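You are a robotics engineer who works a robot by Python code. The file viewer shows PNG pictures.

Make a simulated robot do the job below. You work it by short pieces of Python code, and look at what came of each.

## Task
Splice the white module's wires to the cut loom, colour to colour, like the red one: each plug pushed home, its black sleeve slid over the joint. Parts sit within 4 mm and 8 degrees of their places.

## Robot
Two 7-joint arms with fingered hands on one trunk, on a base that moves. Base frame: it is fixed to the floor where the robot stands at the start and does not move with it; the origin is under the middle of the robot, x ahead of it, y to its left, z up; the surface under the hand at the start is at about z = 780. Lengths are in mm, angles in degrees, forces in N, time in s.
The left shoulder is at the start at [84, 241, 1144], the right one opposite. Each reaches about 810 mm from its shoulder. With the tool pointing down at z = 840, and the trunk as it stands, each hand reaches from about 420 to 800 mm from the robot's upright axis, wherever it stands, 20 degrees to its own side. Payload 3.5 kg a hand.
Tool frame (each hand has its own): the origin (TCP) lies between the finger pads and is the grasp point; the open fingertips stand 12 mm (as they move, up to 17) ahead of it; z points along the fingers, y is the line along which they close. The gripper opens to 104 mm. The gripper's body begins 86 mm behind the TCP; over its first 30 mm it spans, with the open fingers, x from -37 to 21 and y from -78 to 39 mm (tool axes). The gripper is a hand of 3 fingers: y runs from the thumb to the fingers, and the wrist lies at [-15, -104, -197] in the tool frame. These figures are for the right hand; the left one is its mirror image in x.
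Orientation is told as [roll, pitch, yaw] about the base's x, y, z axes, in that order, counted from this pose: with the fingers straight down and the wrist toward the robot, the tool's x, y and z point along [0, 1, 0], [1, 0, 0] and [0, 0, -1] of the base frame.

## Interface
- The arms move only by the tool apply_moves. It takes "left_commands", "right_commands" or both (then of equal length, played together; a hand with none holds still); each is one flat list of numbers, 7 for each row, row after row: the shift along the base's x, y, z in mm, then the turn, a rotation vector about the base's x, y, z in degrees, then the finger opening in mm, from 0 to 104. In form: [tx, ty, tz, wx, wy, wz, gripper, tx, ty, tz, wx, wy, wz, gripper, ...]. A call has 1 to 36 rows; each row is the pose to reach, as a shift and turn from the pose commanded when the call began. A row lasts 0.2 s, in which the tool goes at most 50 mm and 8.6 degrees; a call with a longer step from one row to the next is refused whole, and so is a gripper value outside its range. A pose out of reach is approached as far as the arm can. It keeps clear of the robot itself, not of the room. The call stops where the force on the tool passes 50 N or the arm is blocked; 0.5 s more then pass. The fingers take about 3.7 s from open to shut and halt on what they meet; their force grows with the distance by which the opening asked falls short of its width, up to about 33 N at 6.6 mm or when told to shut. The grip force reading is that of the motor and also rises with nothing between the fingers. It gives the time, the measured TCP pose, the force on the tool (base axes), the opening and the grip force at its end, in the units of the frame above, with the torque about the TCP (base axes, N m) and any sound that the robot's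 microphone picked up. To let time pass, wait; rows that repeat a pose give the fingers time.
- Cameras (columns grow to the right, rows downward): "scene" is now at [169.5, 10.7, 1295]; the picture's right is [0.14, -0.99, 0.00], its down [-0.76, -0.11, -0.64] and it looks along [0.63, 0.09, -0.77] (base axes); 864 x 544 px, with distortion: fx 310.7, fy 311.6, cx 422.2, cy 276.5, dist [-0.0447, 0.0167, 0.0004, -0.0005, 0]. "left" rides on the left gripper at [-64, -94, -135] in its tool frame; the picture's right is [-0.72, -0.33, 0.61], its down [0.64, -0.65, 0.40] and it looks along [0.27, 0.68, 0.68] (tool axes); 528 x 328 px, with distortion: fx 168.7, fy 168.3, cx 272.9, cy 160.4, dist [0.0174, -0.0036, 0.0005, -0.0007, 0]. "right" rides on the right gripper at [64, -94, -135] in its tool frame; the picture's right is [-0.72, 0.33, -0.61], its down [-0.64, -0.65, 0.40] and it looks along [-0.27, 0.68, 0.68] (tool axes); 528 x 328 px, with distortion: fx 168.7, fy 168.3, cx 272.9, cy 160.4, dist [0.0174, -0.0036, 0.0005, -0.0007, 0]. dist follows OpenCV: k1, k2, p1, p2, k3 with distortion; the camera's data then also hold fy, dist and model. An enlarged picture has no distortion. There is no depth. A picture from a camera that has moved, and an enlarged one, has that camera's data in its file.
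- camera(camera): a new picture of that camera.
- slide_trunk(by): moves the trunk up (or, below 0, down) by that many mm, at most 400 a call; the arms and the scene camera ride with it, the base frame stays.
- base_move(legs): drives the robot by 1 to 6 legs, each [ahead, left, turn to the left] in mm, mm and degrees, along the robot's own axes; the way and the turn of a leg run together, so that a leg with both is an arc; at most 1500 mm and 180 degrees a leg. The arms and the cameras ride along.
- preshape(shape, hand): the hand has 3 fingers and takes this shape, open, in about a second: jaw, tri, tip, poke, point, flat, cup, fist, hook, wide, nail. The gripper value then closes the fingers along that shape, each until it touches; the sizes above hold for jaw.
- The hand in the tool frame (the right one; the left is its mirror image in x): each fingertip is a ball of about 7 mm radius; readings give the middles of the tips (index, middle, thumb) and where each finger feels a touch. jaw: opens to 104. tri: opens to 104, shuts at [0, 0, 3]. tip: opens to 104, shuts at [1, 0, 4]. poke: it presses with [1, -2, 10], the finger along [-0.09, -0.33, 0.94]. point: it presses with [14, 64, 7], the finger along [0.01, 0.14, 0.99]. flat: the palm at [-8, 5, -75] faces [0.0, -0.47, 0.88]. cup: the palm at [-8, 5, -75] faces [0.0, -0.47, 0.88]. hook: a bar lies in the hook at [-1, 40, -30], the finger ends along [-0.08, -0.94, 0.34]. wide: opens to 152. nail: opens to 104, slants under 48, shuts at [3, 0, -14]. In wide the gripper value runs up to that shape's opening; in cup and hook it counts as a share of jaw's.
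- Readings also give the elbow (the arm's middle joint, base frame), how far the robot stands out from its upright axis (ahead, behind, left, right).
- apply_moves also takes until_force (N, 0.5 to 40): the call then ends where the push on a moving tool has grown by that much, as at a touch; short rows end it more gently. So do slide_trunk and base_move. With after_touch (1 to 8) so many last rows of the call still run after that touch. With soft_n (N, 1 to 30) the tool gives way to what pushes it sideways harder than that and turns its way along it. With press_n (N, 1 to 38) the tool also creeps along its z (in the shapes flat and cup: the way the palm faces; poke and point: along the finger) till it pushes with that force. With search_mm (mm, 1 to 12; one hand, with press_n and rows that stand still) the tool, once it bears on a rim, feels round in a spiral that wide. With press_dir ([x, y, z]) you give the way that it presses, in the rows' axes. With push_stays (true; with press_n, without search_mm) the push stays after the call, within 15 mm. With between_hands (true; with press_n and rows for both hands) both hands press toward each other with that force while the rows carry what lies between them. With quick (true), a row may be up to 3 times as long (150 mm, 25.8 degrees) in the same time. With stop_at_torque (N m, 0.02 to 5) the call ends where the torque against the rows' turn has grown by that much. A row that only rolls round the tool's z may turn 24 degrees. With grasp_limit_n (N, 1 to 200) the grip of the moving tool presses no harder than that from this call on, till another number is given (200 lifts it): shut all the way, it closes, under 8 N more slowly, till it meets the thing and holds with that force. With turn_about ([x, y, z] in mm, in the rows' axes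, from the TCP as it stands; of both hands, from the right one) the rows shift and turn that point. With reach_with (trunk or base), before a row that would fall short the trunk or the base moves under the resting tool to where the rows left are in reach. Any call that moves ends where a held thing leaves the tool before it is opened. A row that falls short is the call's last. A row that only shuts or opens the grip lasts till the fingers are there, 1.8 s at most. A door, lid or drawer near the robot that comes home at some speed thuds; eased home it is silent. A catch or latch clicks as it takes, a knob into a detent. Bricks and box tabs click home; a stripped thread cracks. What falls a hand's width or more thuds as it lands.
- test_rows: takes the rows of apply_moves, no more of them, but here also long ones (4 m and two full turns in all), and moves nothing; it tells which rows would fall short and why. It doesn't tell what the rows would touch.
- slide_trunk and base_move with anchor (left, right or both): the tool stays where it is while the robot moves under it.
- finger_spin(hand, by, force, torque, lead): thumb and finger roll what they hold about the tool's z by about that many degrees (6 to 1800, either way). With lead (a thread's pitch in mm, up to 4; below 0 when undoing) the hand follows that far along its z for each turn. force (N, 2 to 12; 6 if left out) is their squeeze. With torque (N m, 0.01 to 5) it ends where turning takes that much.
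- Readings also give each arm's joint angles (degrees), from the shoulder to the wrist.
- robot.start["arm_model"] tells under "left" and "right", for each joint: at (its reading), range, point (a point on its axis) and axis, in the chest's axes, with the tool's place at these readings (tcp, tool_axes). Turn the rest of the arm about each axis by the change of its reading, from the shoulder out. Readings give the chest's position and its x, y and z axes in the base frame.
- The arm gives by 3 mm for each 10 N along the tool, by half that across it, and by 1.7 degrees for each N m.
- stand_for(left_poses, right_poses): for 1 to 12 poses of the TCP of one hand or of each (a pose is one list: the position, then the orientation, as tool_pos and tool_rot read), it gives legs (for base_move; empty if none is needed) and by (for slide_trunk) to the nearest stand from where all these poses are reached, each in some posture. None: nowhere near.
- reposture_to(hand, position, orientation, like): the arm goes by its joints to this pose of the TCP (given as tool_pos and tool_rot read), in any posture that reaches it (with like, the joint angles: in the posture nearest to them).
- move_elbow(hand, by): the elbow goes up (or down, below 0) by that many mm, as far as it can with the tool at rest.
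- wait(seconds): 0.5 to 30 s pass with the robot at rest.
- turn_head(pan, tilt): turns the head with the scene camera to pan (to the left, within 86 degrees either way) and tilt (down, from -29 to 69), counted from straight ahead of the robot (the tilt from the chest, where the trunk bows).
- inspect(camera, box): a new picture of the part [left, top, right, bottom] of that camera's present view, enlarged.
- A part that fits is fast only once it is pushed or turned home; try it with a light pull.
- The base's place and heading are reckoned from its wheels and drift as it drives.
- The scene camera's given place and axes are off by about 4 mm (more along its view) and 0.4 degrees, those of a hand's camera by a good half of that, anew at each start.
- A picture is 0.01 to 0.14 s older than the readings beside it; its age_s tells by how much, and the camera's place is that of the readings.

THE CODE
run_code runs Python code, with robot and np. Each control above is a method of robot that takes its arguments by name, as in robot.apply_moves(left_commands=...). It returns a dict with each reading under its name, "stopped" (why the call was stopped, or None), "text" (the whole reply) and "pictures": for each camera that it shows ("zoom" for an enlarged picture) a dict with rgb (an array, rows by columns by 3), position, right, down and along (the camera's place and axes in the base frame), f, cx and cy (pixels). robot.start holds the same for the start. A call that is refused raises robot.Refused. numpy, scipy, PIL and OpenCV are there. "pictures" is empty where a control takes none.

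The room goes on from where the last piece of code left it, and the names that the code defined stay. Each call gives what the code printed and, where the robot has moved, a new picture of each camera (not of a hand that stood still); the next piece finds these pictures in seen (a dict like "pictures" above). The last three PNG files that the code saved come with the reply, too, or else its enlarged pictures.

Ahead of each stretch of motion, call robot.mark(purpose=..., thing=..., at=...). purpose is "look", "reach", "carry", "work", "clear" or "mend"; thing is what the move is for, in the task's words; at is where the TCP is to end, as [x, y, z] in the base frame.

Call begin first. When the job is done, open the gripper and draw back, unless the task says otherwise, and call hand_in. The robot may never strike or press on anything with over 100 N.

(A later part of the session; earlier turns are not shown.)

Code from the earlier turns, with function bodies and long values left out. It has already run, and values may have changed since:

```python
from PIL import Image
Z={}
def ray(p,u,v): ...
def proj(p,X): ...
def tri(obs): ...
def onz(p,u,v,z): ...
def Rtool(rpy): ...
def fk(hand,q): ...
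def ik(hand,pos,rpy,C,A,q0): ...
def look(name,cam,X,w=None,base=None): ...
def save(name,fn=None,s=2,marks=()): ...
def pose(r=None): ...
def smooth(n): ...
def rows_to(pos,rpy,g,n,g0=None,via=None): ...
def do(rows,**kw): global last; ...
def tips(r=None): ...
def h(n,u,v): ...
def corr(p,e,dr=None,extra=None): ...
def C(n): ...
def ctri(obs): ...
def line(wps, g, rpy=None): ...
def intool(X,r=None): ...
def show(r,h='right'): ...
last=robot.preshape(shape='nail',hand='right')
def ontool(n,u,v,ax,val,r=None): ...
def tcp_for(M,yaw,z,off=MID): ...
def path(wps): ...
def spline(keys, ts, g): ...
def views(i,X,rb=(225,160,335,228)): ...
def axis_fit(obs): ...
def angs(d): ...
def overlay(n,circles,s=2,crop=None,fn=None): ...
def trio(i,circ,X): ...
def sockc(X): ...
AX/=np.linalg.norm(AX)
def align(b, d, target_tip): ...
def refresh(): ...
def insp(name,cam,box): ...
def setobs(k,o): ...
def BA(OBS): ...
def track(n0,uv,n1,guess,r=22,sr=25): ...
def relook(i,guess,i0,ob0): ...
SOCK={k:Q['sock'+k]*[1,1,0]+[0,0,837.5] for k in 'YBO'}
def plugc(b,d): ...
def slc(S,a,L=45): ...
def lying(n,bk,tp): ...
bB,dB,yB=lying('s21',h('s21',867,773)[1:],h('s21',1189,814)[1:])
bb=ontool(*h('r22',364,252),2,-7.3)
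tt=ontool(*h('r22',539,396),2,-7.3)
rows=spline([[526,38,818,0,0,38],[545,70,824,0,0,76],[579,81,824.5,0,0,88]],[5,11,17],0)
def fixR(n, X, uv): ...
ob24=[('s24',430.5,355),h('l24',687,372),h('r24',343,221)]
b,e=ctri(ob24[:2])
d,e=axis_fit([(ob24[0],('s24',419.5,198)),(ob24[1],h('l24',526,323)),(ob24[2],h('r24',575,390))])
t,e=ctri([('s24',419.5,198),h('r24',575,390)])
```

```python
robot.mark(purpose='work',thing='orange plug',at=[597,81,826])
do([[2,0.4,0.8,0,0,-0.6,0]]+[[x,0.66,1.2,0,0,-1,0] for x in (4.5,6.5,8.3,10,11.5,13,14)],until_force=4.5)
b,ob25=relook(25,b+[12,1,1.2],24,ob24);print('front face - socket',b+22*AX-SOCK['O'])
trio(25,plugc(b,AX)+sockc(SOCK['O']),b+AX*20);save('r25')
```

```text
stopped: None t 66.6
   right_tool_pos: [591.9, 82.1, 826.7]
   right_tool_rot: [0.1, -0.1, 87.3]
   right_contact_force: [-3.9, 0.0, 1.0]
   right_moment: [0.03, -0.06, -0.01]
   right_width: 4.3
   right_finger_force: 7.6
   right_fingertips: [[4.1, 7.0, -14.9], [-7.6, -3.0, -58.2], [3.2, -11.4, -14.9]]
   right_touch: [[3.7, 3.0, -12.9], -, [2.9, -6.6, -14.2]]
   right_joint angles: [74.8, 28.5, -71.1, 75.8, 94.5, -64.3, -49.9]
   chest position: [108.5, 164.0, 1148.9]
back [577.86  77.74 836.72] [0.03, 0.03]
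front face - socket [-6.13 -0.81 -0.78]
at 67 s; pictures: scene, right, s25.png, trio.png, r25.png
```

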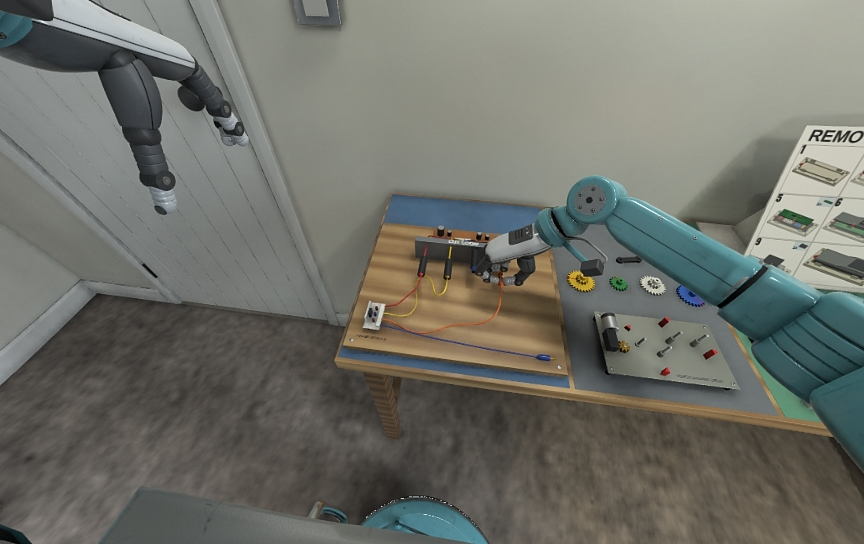

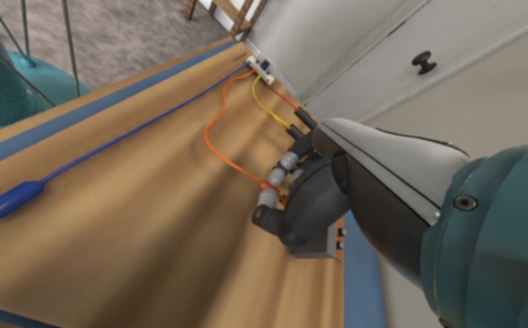

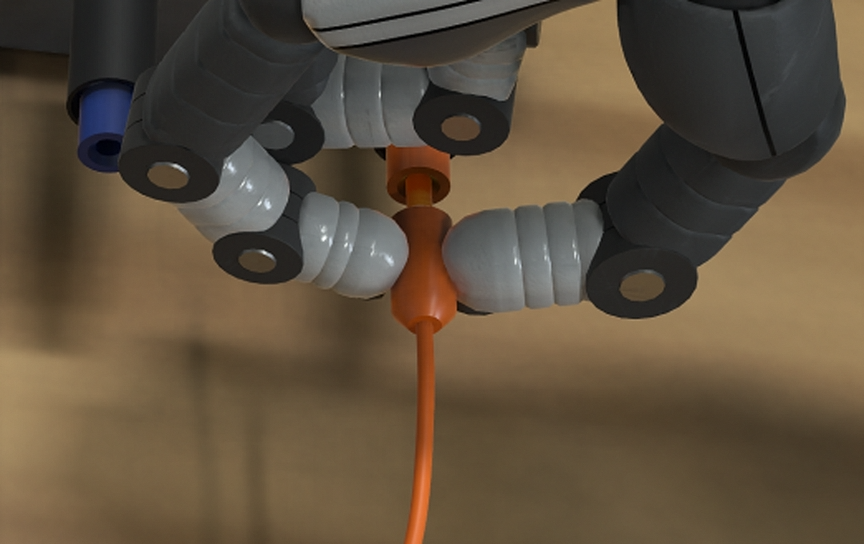

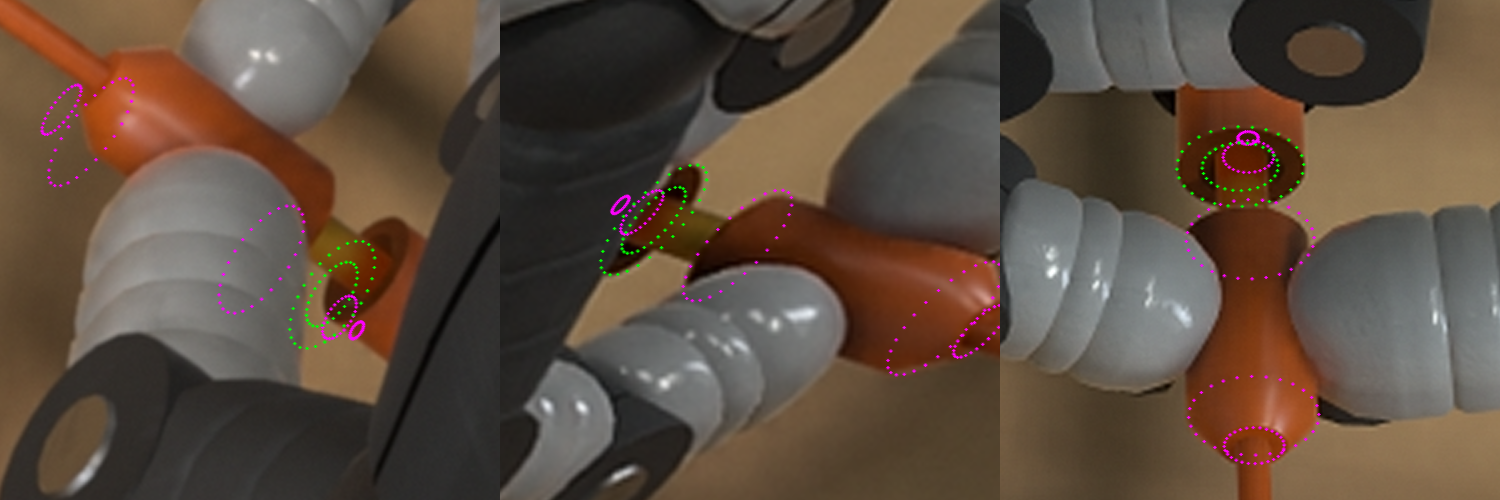

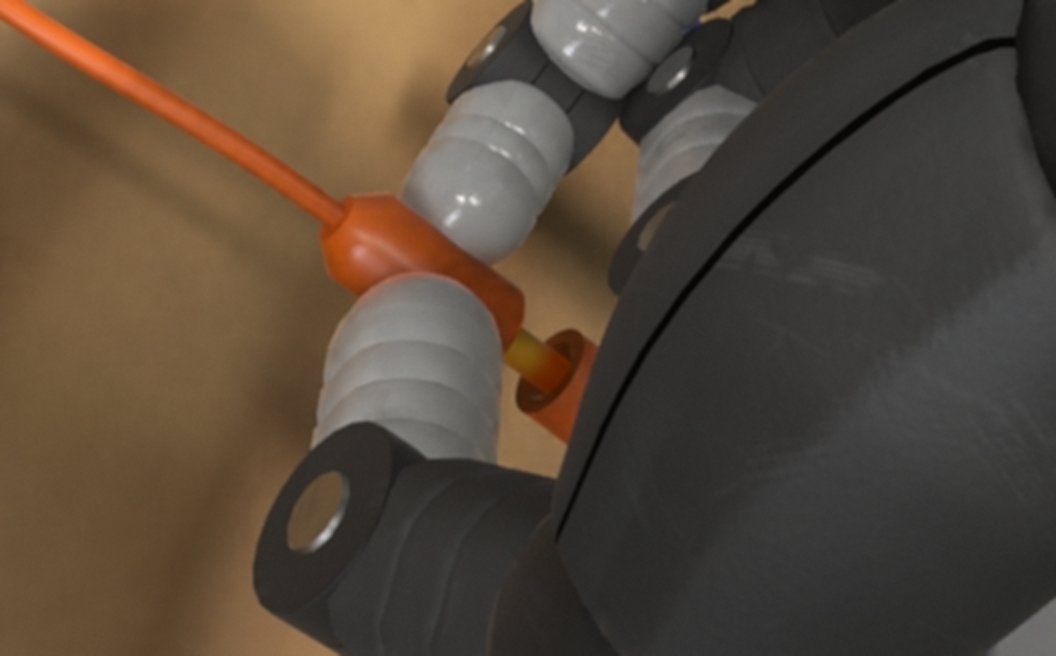

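```python
robot.mark(purpose='work',thing='orange plug',at=[599,82,827])
do([[0,0.2,0.4,0,0,0,0],[0.4,0.3,0.7,0,0,0.3,0]]+[[x,0.3,0.7,0,0,min(2,0.5+0.2*x),0] for x in (1.4,2.7,4,5.3,6.6,7.8,9,10,11,12,13)],until_force=12,grasp_limit_n=20)
b,ob26=relook(26,b+[6,0.3,0.5],25,ob25);print('front face - socket',b+22*AX-SOCK['O'])
save('r26')
```

```text
stopped: None t 69.5
   right_tool_pos: [600.5, 82.7, 826.1]
   right_tool_rot: [0.2, 0.2, 89.3]
   right_contact_force: [-14.0, 1.1, -0.9]
   right_moment: [0.01, -0.17, 0.01]
   right_width: 3.0
   right_finger_force: 19.6
   right_fingertips: [[4.1, 7.0, -14.9], [-7.9, -3.3, -58.2], [5.2, -11.2, -14.8]]
   right_touch: [[2.8, 2.8, -12.0], -, [3.9, -6.0, -13.6]]
   right_joint angles: [75.5, 26.0, -70.6, 70.7, 95.9, -66.5, -54.4]
   chest position: [105.4, 164.2, 1148.8]
   heard: snap
back [585.62  80.2  836.77] [0.19, 0.19]
front face - socket [ 1.63  1.65 -0.73]
at 69 s; pictures: scene, right, l26.png, s26.png, r26.png
```

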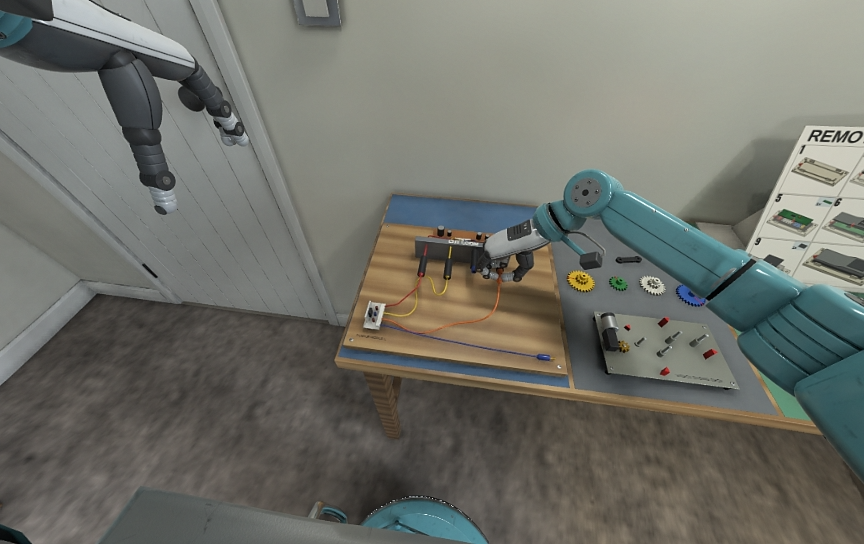

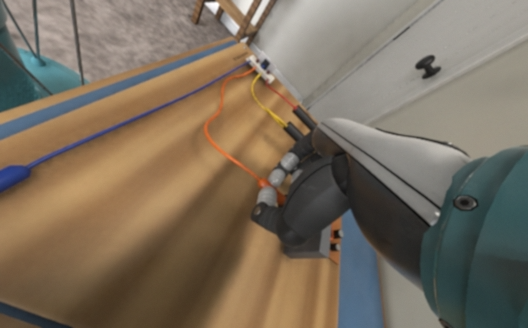

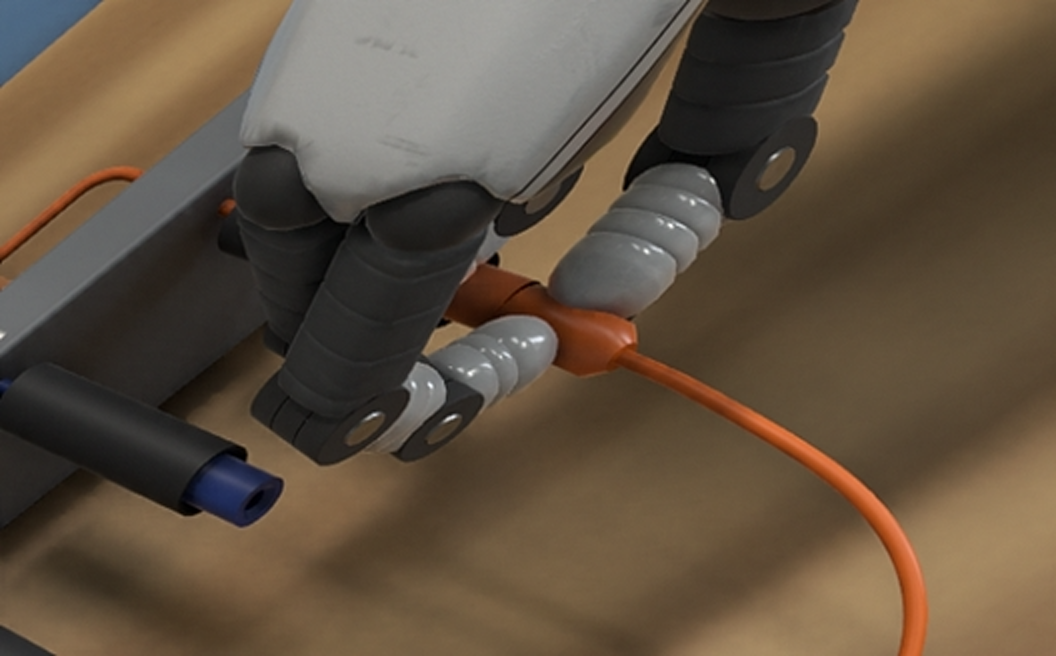

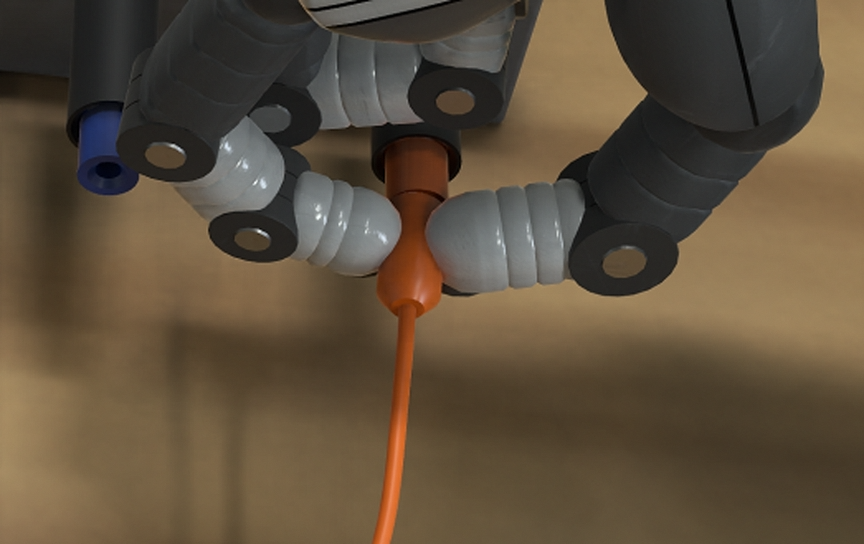

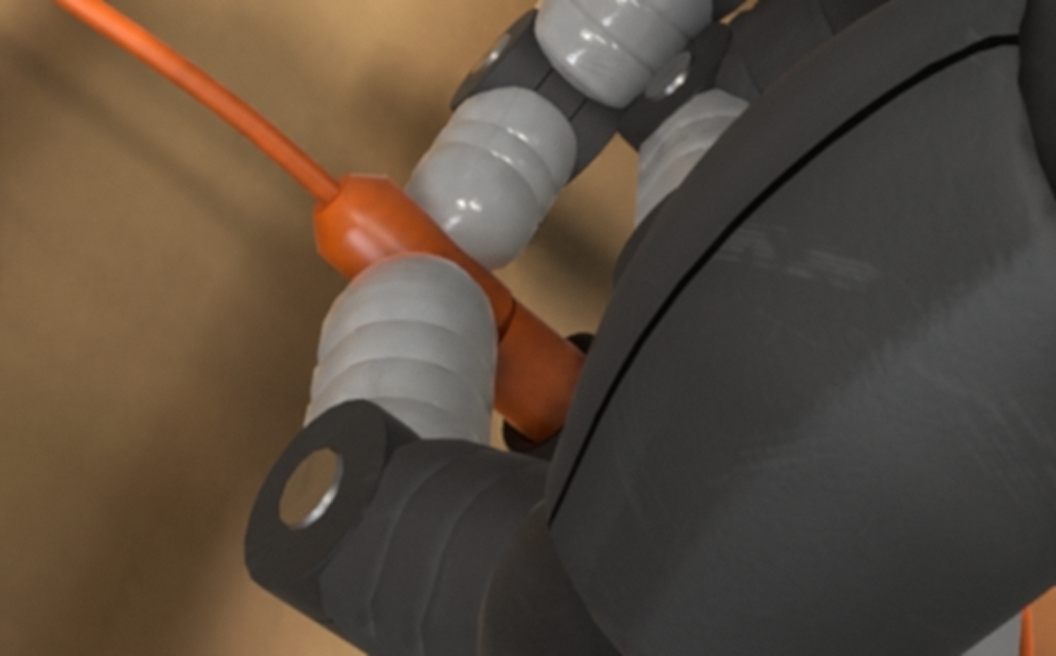

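```python
robot.mark(purpose='work',thing='orange plug',at=[596,82,826.5])
do([[x,0,0,0,0,w,0] for x,w in ((-2,-0.3),(-5,-0.8),(-8,-1.3),(-10,-1.7),(-10.8,-2),(-10.8,-2))])
b,ob27=relook(27,b-[1.5,2,0],25,ob25);gap=(SOCK['O']-b)@AX-22;print('gap',gap)
if gap<1.3 and last['right_contact_force'][0]>1:
    robot.mark(purpose='reach',thing='black sleeve of the orange wire',at=[627,81,830])
    do([[1.5,0,0,0,0,0,16],[1.5,-0.3,1,0,0,0.5,16],[2,-0.8,3,0,0,1,16]]+[[x,-1,3.7,0,0,2.3,16] for x in (7,14,22,28,31.3)])
    views(28,SOCK['O']+[8,0,0])
```

```text
stopped: None t 70.7
   right_tool_pos: [598.7, 81.5, 827.0]
   right_tool_rot: [0.2, 0.3, 87.1]
   right_contact_force: [3.9, -1.5, -0.5]
   right_moment: [0.02, 0.05, -0.02]
   right_width: 2.9
   right_finger_force: 20.1
   right_fingertips: [[4.3, 6.1, -12.8], [-7.9, -3.3, -58.2], [1.9, -11.1, -16.4]]
   right_touch: [[2.3, 4.0, -10.9], -, [2.5, -5.8, -13.0]]
   right_joint angles: [75.1, 27.6, -70.7, 74.0, 94.4, -65.1, -50.6]
   chest position: [108.3, 165.3, 1148.4]
back [584.65  77.7  837.34] [0.08, 0.08]
gap -0.6668750871184415
stopped: None t 72.8
   right_tool_pos: [627.4, 81.7, 831.3]
   right_tool_rot: [0.3, 0.2, 89.4]
   right_contact_force: [-0.2, 0.2, -0.1]
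   right_moment: [-0.03, -0.02, 0.0]
   right_width: 15.7
   right_finger_force: 0.1
   right_fingertips: [[2.5, 14.7, -12.8], [-8.6, -4.2, -47.0], [2.9, -15.5, -14.9]]
   right_joint angles: [78.5, 21.7, -71.0, 60.3, 98.9, -68.5, -60.3]
   chest position: [108.0, 165.4, 1148.1]
at 73 s; pictures: scene, right, r28.png, l28.png, s28.png
```

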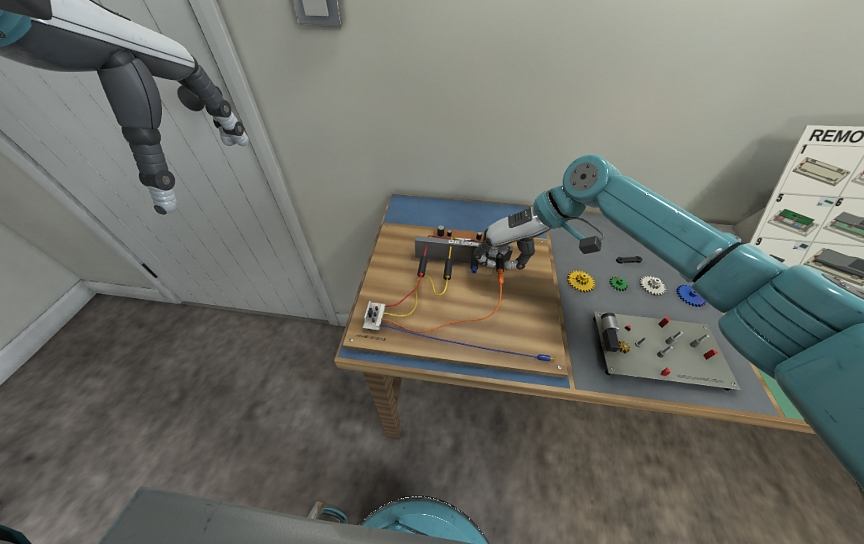

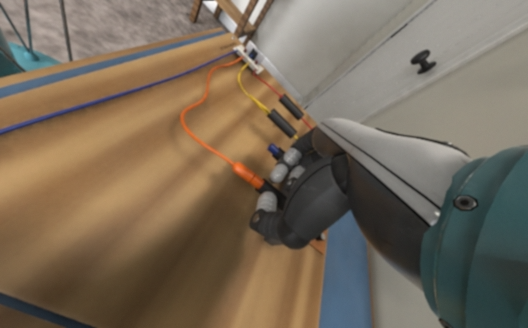

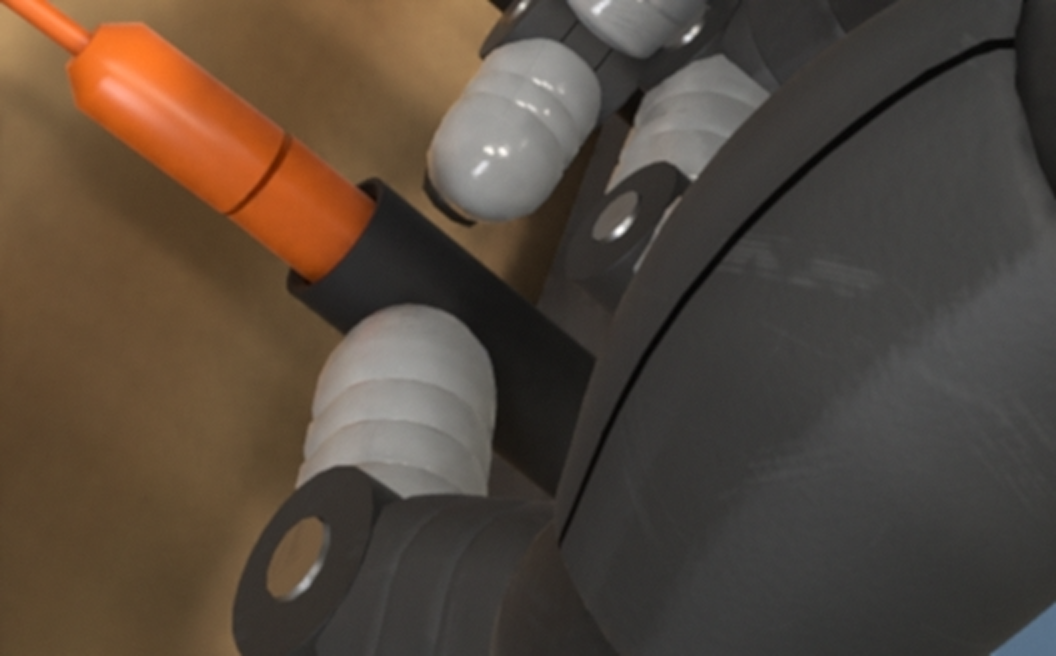

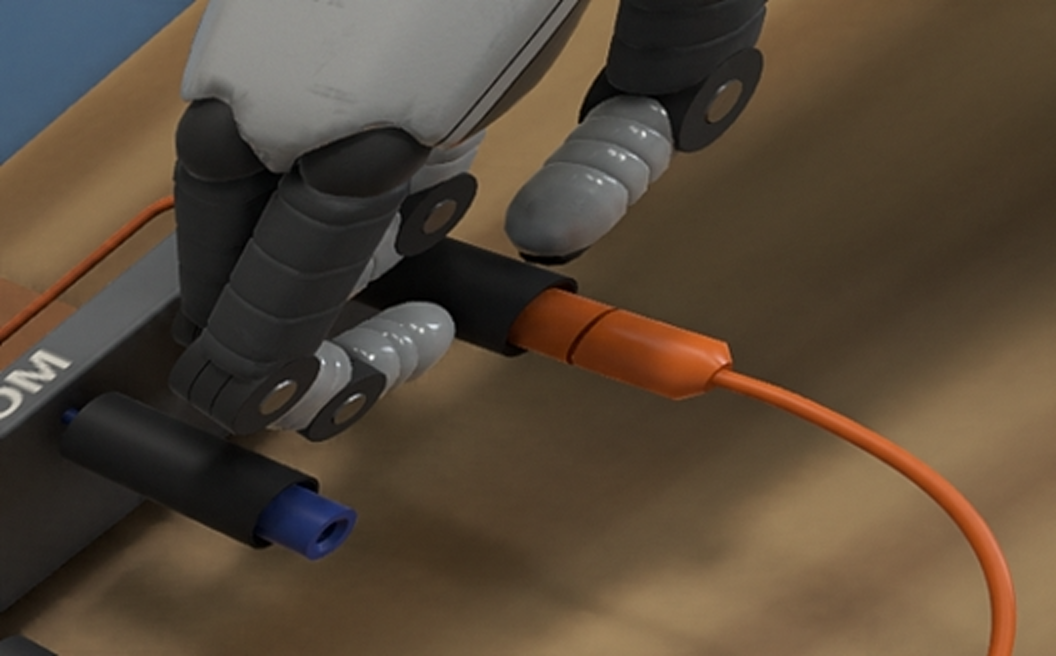

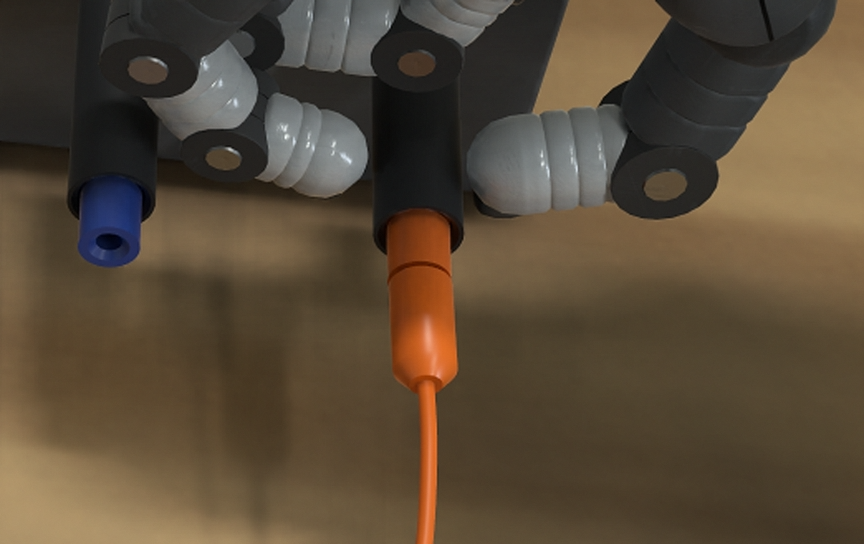

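```python
robot.mark(purpose='work',thing='black sleeve of the orange wire',at=[595,81,830])
do([[0,-0.3,-0.5,0,0,0,0]]*2,grasp_limit_n=9)
if last['right_width']>3:
    do([[-x,0.006*x,0,0,0,0,0] for x in (2,6,11,16,21,26,30,32.5)],until_force=10)
views(29,SOCK['O']);circ=slc(SOCK['O'],-22.5)+sockc(SOCK['B'])
overlay('s29',circ,s=1.5,fn='a.png');overlay('l29',circ,s=2,fn='b.png')
look('s30','scene',[470,10,799],w=100);overlay('s30',plugc(bB,dB),s=1.5,fn='c.png')
```

```text
stopped: None t 74.3
   right_tool_pos: [626.8, 80.9, 831.9]
   right_tool_rot: [0.2, 0.2, 89.2]
   right_contact_force: [0.5, 0.7, 0.0]
   right_moment: [-0.01, -0.02, 0.01]
   right_width: 8.4
   right_finger_force: 9.2
   right_fingertips: [[3.1, 12.0, -13.6], [-8.4, -2.7, -54.1], [3.3, -14.1, -15.4]]
   right_touch: [[-0.6, 6.5, -6.8], -, [-1.1, -8.0, -7.7]]
   right_joint angles: [78.4, 21.8, -71.0, 60.6, 98.8, -68.4, -60.1]
   chest position: [107.9, 165.5, 1148.2]
stopped: None t 76.2
   right_tool_pos: [595.7, 81.6, 829.6]
   right_tool_rot: [0.2, 0.2, 89.2]
   right_contact_force: [0.9, 0.6, 2.7]
   right_moment: [-0.04, 0.03, -0.02]
   right_width: 8.0
   right_finger_force: 8.8
   right_fingertips: [[3.1, 12.0, -13.6], [-9.6, -2.1, -59.4], [1.9, -13.9, -15.3]]
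   right_touch: [[-0.8, 6.0, -6.8], -, [-0.8, -8.4, -7.5]]
   right_joint angles: [76.1, 27.6, -71.4, 73.7, 96.3, -66.0, -52.8]
   chest position: [107.8, 165.5, 1148.2]
at 76 s; pictures: scene, right, a.png, b.png, c.png
```

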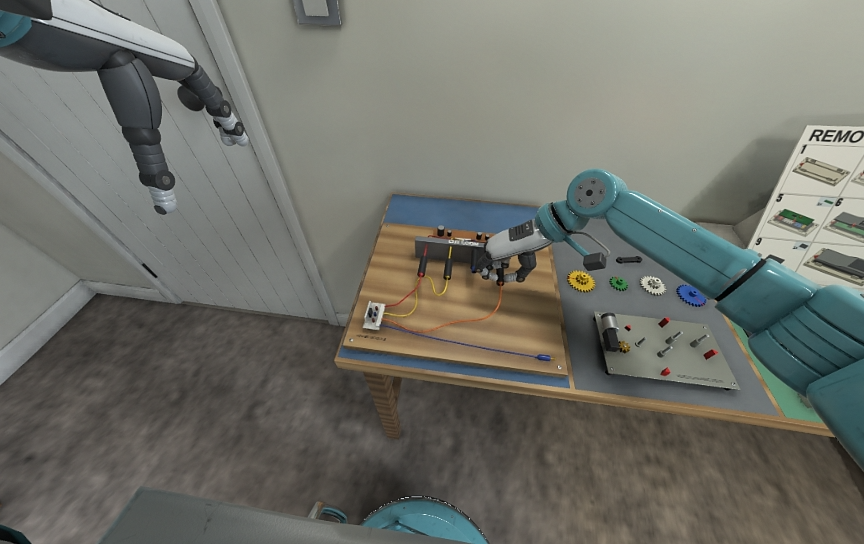

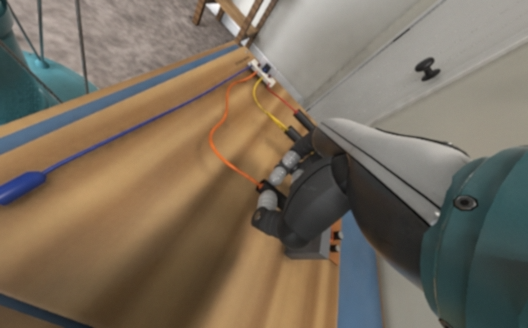

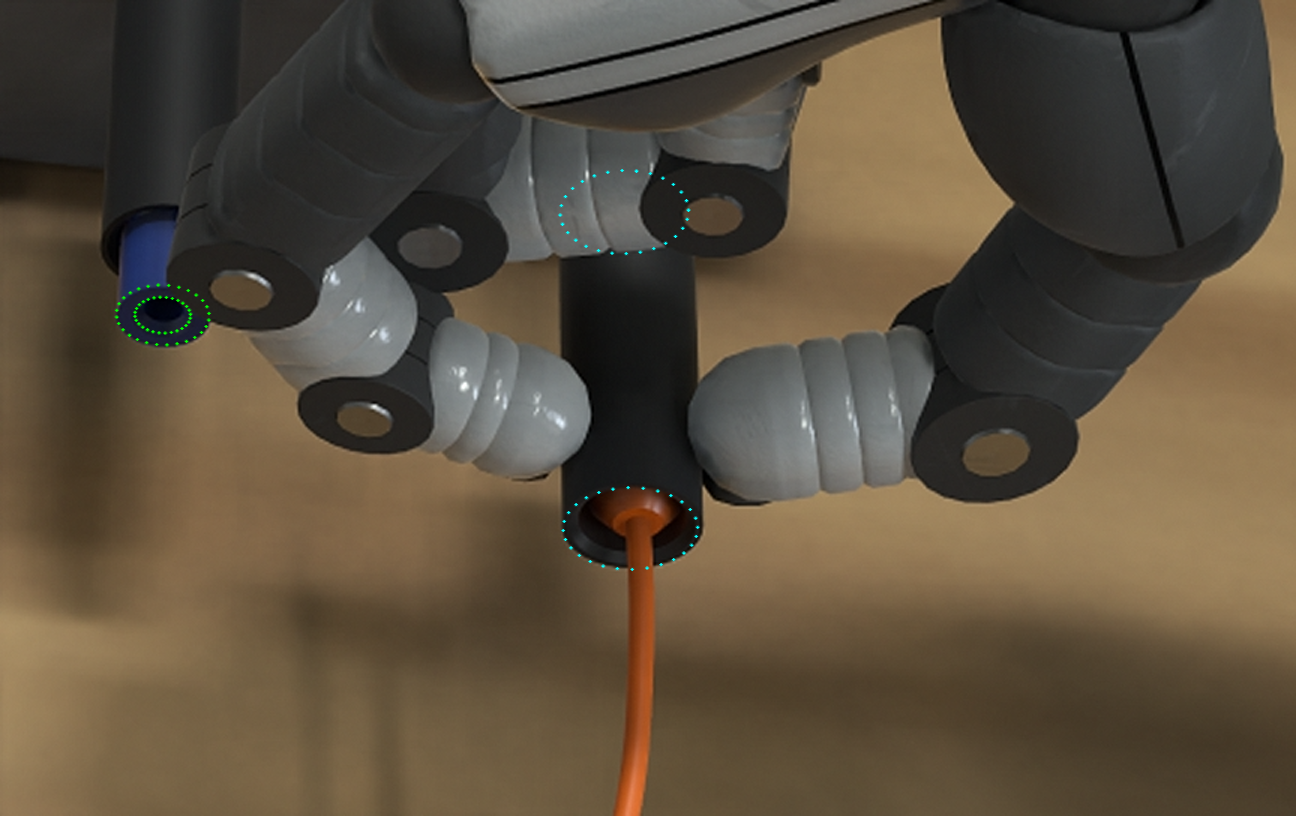

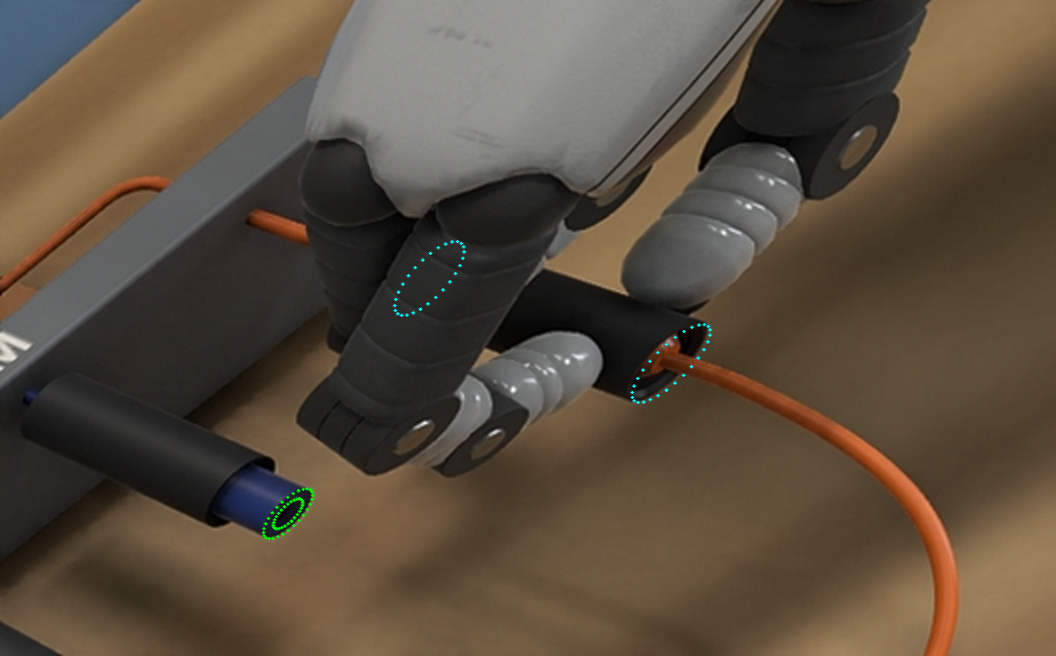

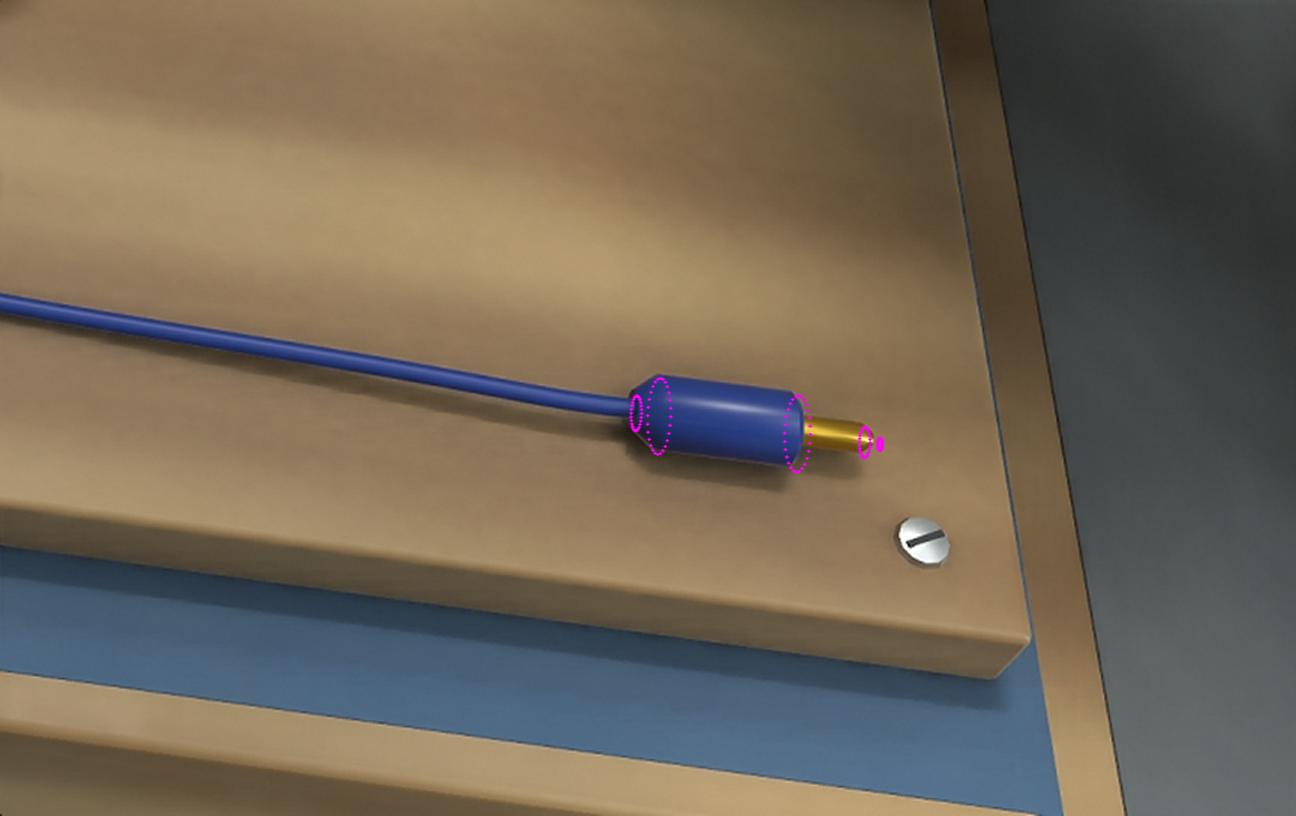

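```python
bB=np.array([463.1,9.8,798.9]);yB=0.3
G=tcp_for(bB+9.8*dB,yB,791.5,off=np.array([2.5,-1.5,0]));print(G)
robot.mark(purpose='clear',thing='black sleeve of the orange wire',at=[591,80,851])
do([[0.3,0,0,0,0,0,16]]*2+[[0.3,0,4,0,0,0,16],[-1,0,12,0,0,0,16],[-4,-1,20,0,0,0,16]])
rows=spline([[560,55,853,0,0,70],[500,15,838,0,0,30],[G[0]+3,G[1]+1,810,0,0,yB+1],[G[0],G[1],792,0,0,yB]],[4,10,15,19],21)
print(robot.test_rows(right_commands=[float(x) for x in np.ravel(rows)])['text'])
robot.mark(purpose='reach',thing='blue plug',at=[float(G[0]),float(G[1]),788])
do(rows)
insp('r31','right',[210,150,350,237]);save('r31')
look('s31','scene',[610,150,835],w=120);save('s31',s=1)
```

```text
[464.61  -2.49 791.5 ]
stopped: None t 78.3
   right_tool_pos: [590.4, 79.2, 850.3]
   right_tool_rot: [0.2, 0.2, 89.2]
   right_contact_force: [0.4, -0.4, 0.4]
   right_moment: [-0.03, 0.0, -0.02]
   right_width: 16.4
   right_finger_force: 0.2
   right_fingertips: [[2.3, 16.2, -14.4], [-8.3, -4.4, -46.9], [3.7, -15.9, -15.5]]
   right_joint angles: [77.4, 29.0, -70.7, 76.9, 96.4, -67.6, -50.1]
   chest position: [108.0, 165.4, 1148.1]
every row is in reach
right fingertips at the last pose, as now bent (base frame): [[481.0, 1.0, 806.0], [461.0, -11.0, 839.0], [449.0, 1.0, 807.0]]
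stopped: None t 82.6
   right_tool_pos: [465.1, -2.3, 792.2]
   right_tool_rot: [0.2, -0.2, 0.3]
   right_contact_force: [-0.6, 0.4, 0.1]
   right_moment: [-0.03, 0.0, 0.0]
   right_width: 21.1
   right_finger_force: 0.0
   right_fingertips: [[2.9, 17.8, -13.5], [-9.0, -2.4, -47.1], [3.3, -19.3, -14.7]]
   right_joint angles: [52.3, 49.0, -74.2, 132.9, 16.8, -85.9, 77.9]
   chest position: [108.6, 162.3, 1146.7]
at 83 s; pictures: scene, right, r31.png, s31.png
```

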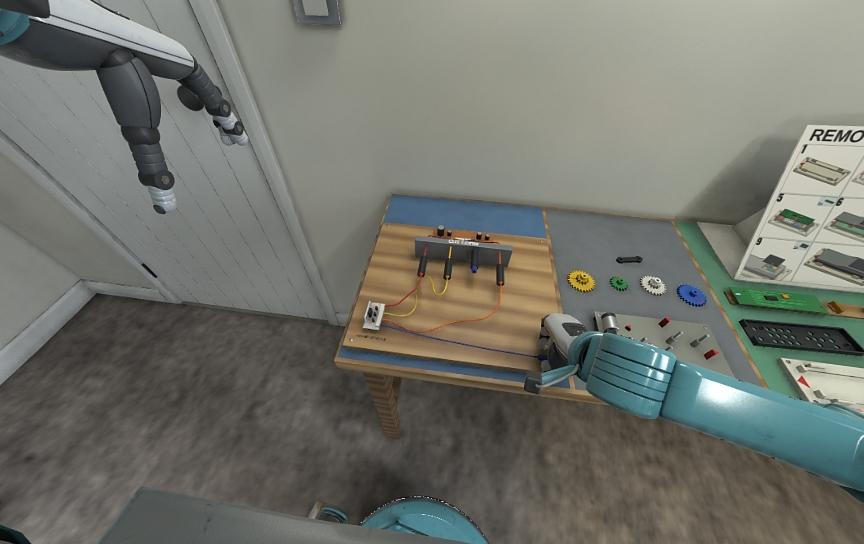

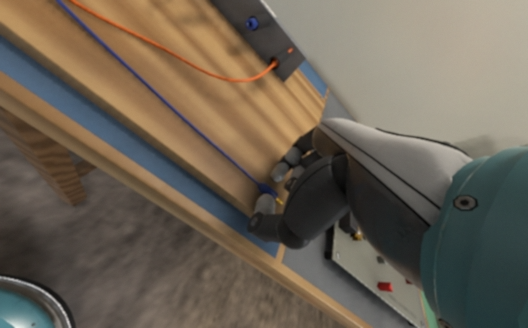

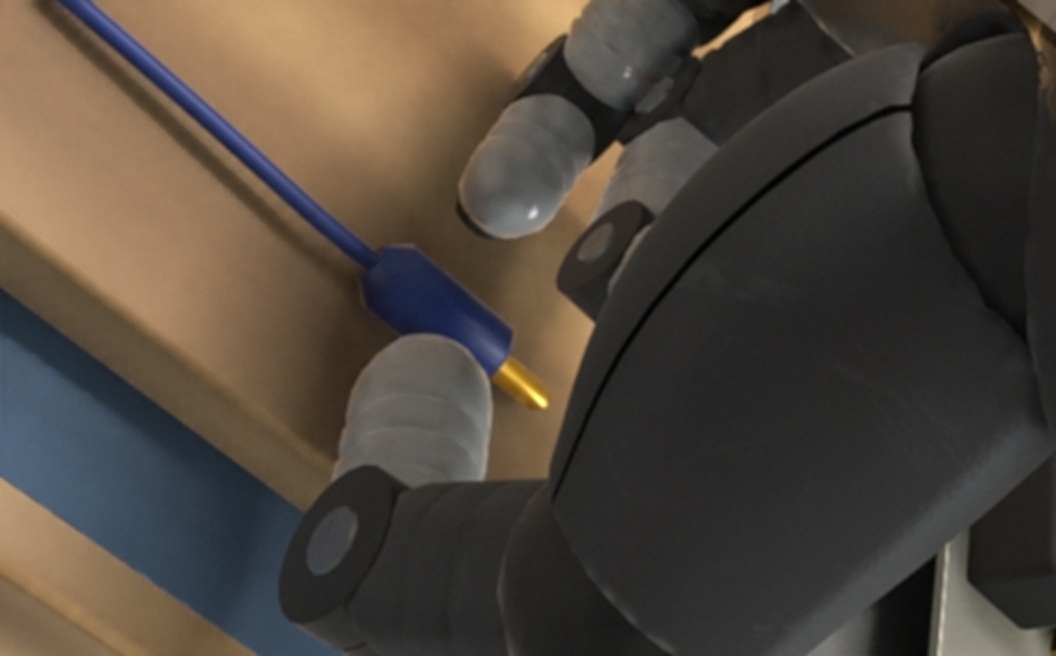

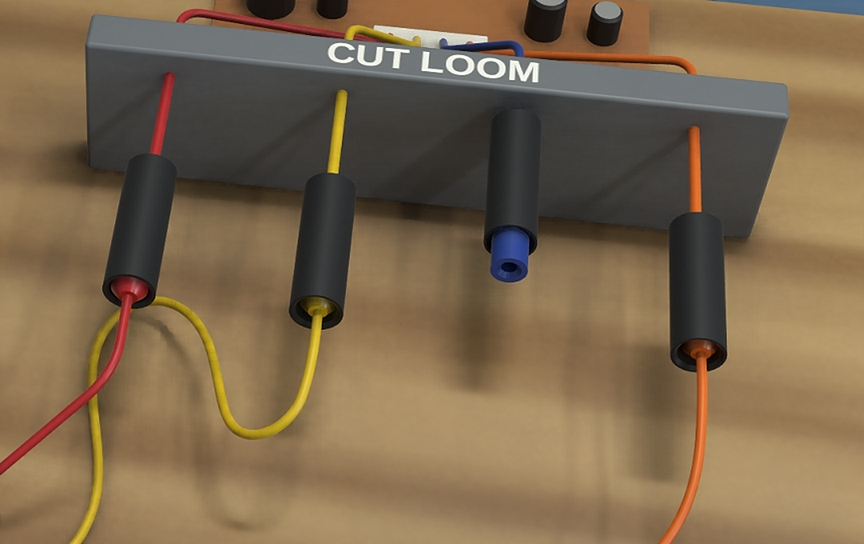

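```python
robot.mark(purpose='reach',thing='blue plug',at=[465,-2,787.5])
do([[0,0.3,-2.3,0,0,0,21],[0,0.3,-4,0,0,0,21],[0,0.3,-4.3,0,0,0,21]]+[[0,0.3,-4.3,0,0,0,0]]*2,press_n=3,grasp_limit_n=5)
if last['right_width']>2:
    robot.mark(purpose='carry',thing='blue plug',at=[578,131,826])
    do([[0,0.8,5,0,0,0,0],[0,3,13,0,0,0,0],[0,7,21,0,0,0,0]])
    if last['stopped'] is None and last['right_width']>2:
        T=[t for t in last['right_touch'] if t is not None and not isinstance(t,str)];mid=np.mean(T,0);print(mid)
        zt=837.5+max(-12,mid[2])+0.3
        rows=spline([[474,45,820,0,0,30],[505,105,830,0,0,72],[545,129,830,0,0,87],[578,131.5,zt,0,0,87.5]],[5,11,16,22],0)
        tx=robot.test_rows(right_commands=[float(x) for x in np.ravel(rows)])['text'];print(tx)
        if tx.startswith('every'): do(rows,grasp_limit_n=7)
views(32,SOCK['B']-[18,0,0])
```

```text
stopped: None t 84.9
   right_tool_pos: [465.6, -1.8, 787.0]
   right_tool_rot: [0.2, -0.2, 0.3]
   right_contact_force: [0.3, 0.0, 3.0]
   right_mean force: [0.8, 0.1, 2.74]
   right_moment: [0.04, -0.01, 0.0]
   right_width: 6.8
   right_finger_force: 4.9
   right_fingertips: [[4.2, 9.2, -14.7], [-9.8, -2.3, -51.8], [2.2, -12.0, -16.7]]
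   right_touch: [[4.8, 7.3, -11.1], -, [2.3, -5.5, -14.1]]
   right_joint angles: [51.6, 48.9, -74.4, 132.2, 15.8, -85.1, 78.0]
   chest position: [108.5, 162.3, 1146.7]
stopped: None t 85.9
   right_tool_pos: [464.4, 5.5, 805.7]
   right_tool_rot: [0.2, -0.1, 0.4]
   right_contact_force: [-0.1, -0.2, 0.1]
   right_moment: [-0.04, 0.01, 0.0]
   right_width: 6.6
   right_finger_force: 5.3
   right_fingertips: [[3.5, 9.3, -12.8], [-8.3, -2.6, -56.7], [2.2, -12.0, -16.7]]
   right_touch: [[3.1, 3.4, -14.3], -, [3.0, -6.1, -13.6]]
   right_joint angles: [53.4, 47.5, -72.9, 134.5, 18.4, -89.4, 77.6]
   chest position: [108.5, 162.3, 1146.6]
[  3.05  -1.35 -13.95]
every row is in reach
right fingertips at the last pose, as now bent (base frame): [[575.0, 141.0, 841.0], [586.0, 128.0, 884.0], [576.0, 120.0, 843.0]]
stopped: None t 90.5
   right_tool_pos: [577.8, 130.7, 828.1]
   right_tool_rot: [-0.4, 0.0, 87.7]
   right_contact_force: [-0.4, -0.2, 0.3]
   right_moment: [-0.01, 0.01, 0.03]
   right_width: 5.4
   right_finger_force: 6.8
   right_fingertips: [[3.8, 7.3, -13.8], [-9.0, -2.2, -58.5], [2.9, -11.8, -14.7]]
   right_touch: [[2.8, 3.4, -12.6], -, [2.4, -5.9, -14.1]]
   right_joint angles: [77.7, 24.4, -77.1, 78.4, 93.0, -59.6, -42.6]
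   chest position: [107.1, 164.3, 1148.1]
at 91 s; pictures: scene, right, r32.png, l32.png, s32.png
```

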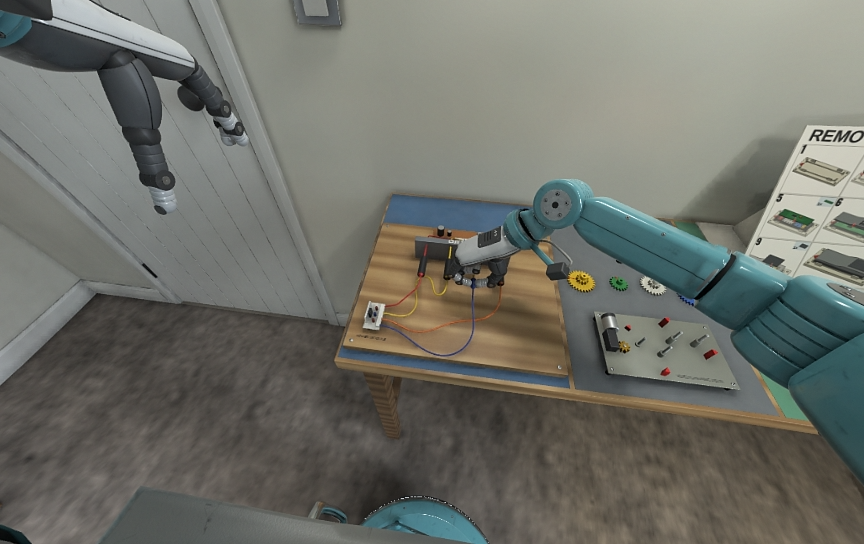

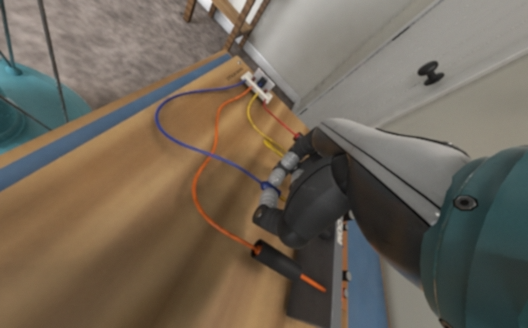

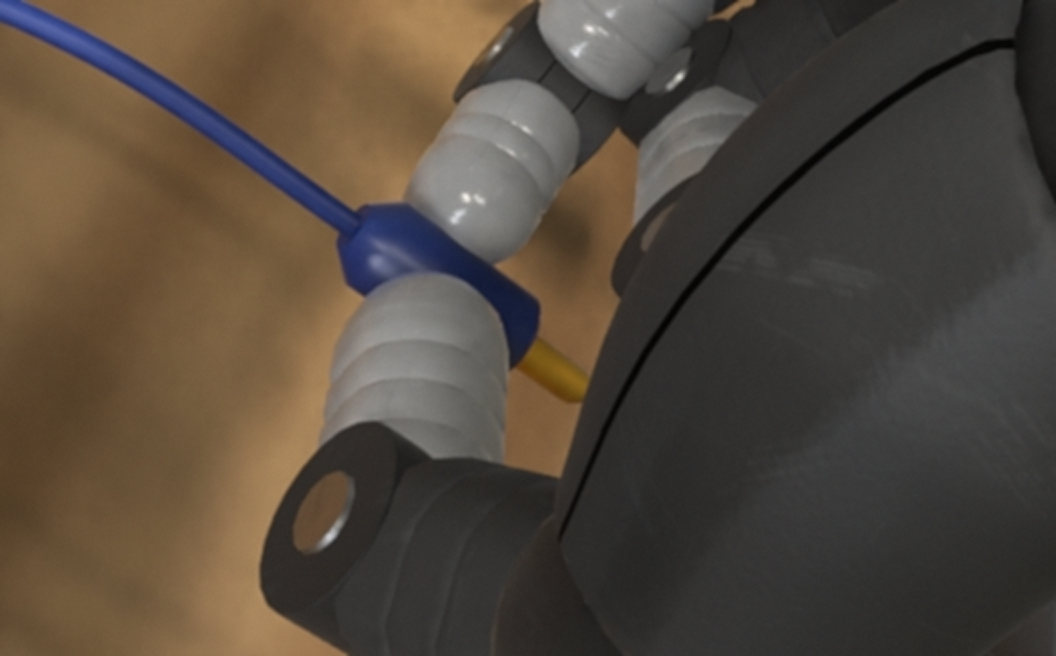

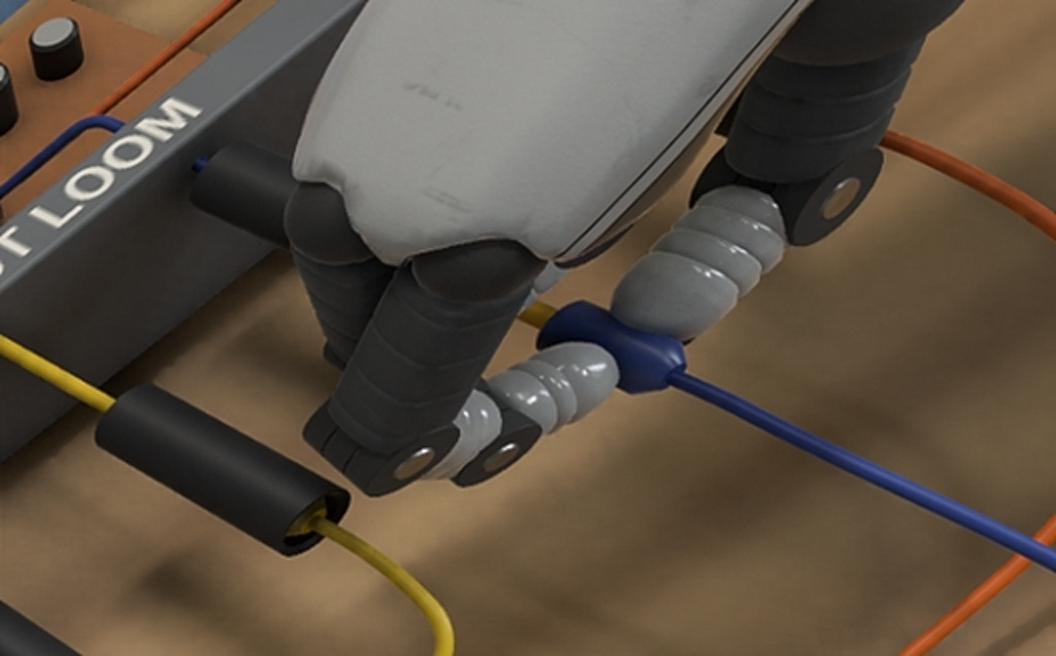

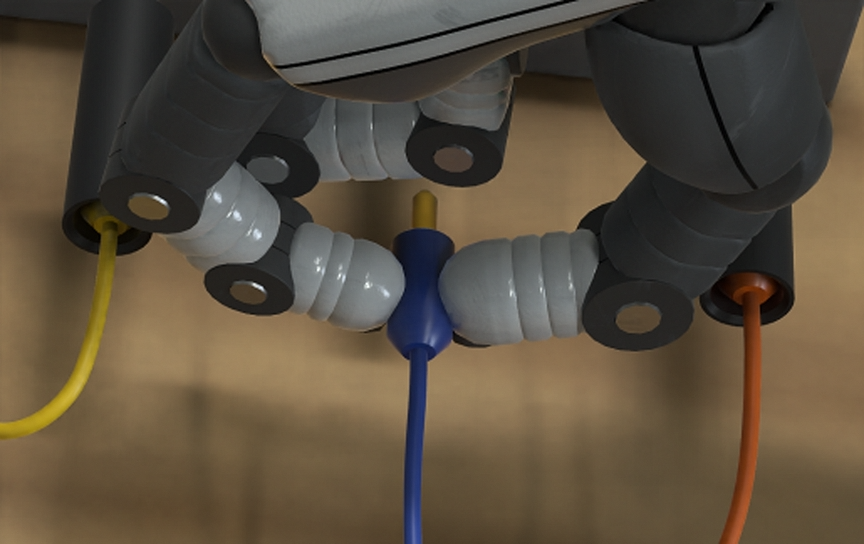

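```python
ob32=[('s32',419,351),h('l32',673,376),h('r32',352,224)]
b,e=ctri(ob32[:2]);print(b,e,intool(b))
d,e=axis_fit([(ob32[0],('s32',424,193)),(ob32[1],h('l32',526,311)),(ob32[2],h('r32',579,390))]);print(d,e,angs(d),'tip err',b+32*d-SOCK['B'])
fixR('r32',b,ob32[2][1:])
trio(32,plugc(b,d)+sockc(SOCK['B']),b+d*20)
circ=slc(SOCK['O'],-22.5)+slc(SOCK['Y'],-22.5)+slc(SOCK['B'],10)
Image.fromarray(np.hstack([overlay(n,circ,s=s,crop=SOCK[k]+a*AX) for n,s,k,a in (('s32',4,'O',-22.5),('s32',4,'Y',-22.5),('l32',6,'Y',-22.5),('l32',6,'B',55))])).save('socks.png')
```

```text
[565.31 128.89 838.56] [0.02, 0.02] [ 12.33  -2.31 -10.55]
[1.   0.01 0.02] [ 0.13 -0.1  -0.06] yaw 0.8 up 1.1 tip err [-9.03  0.81  1.68]
at 91 s; pictures: trio.png, socks.png
```

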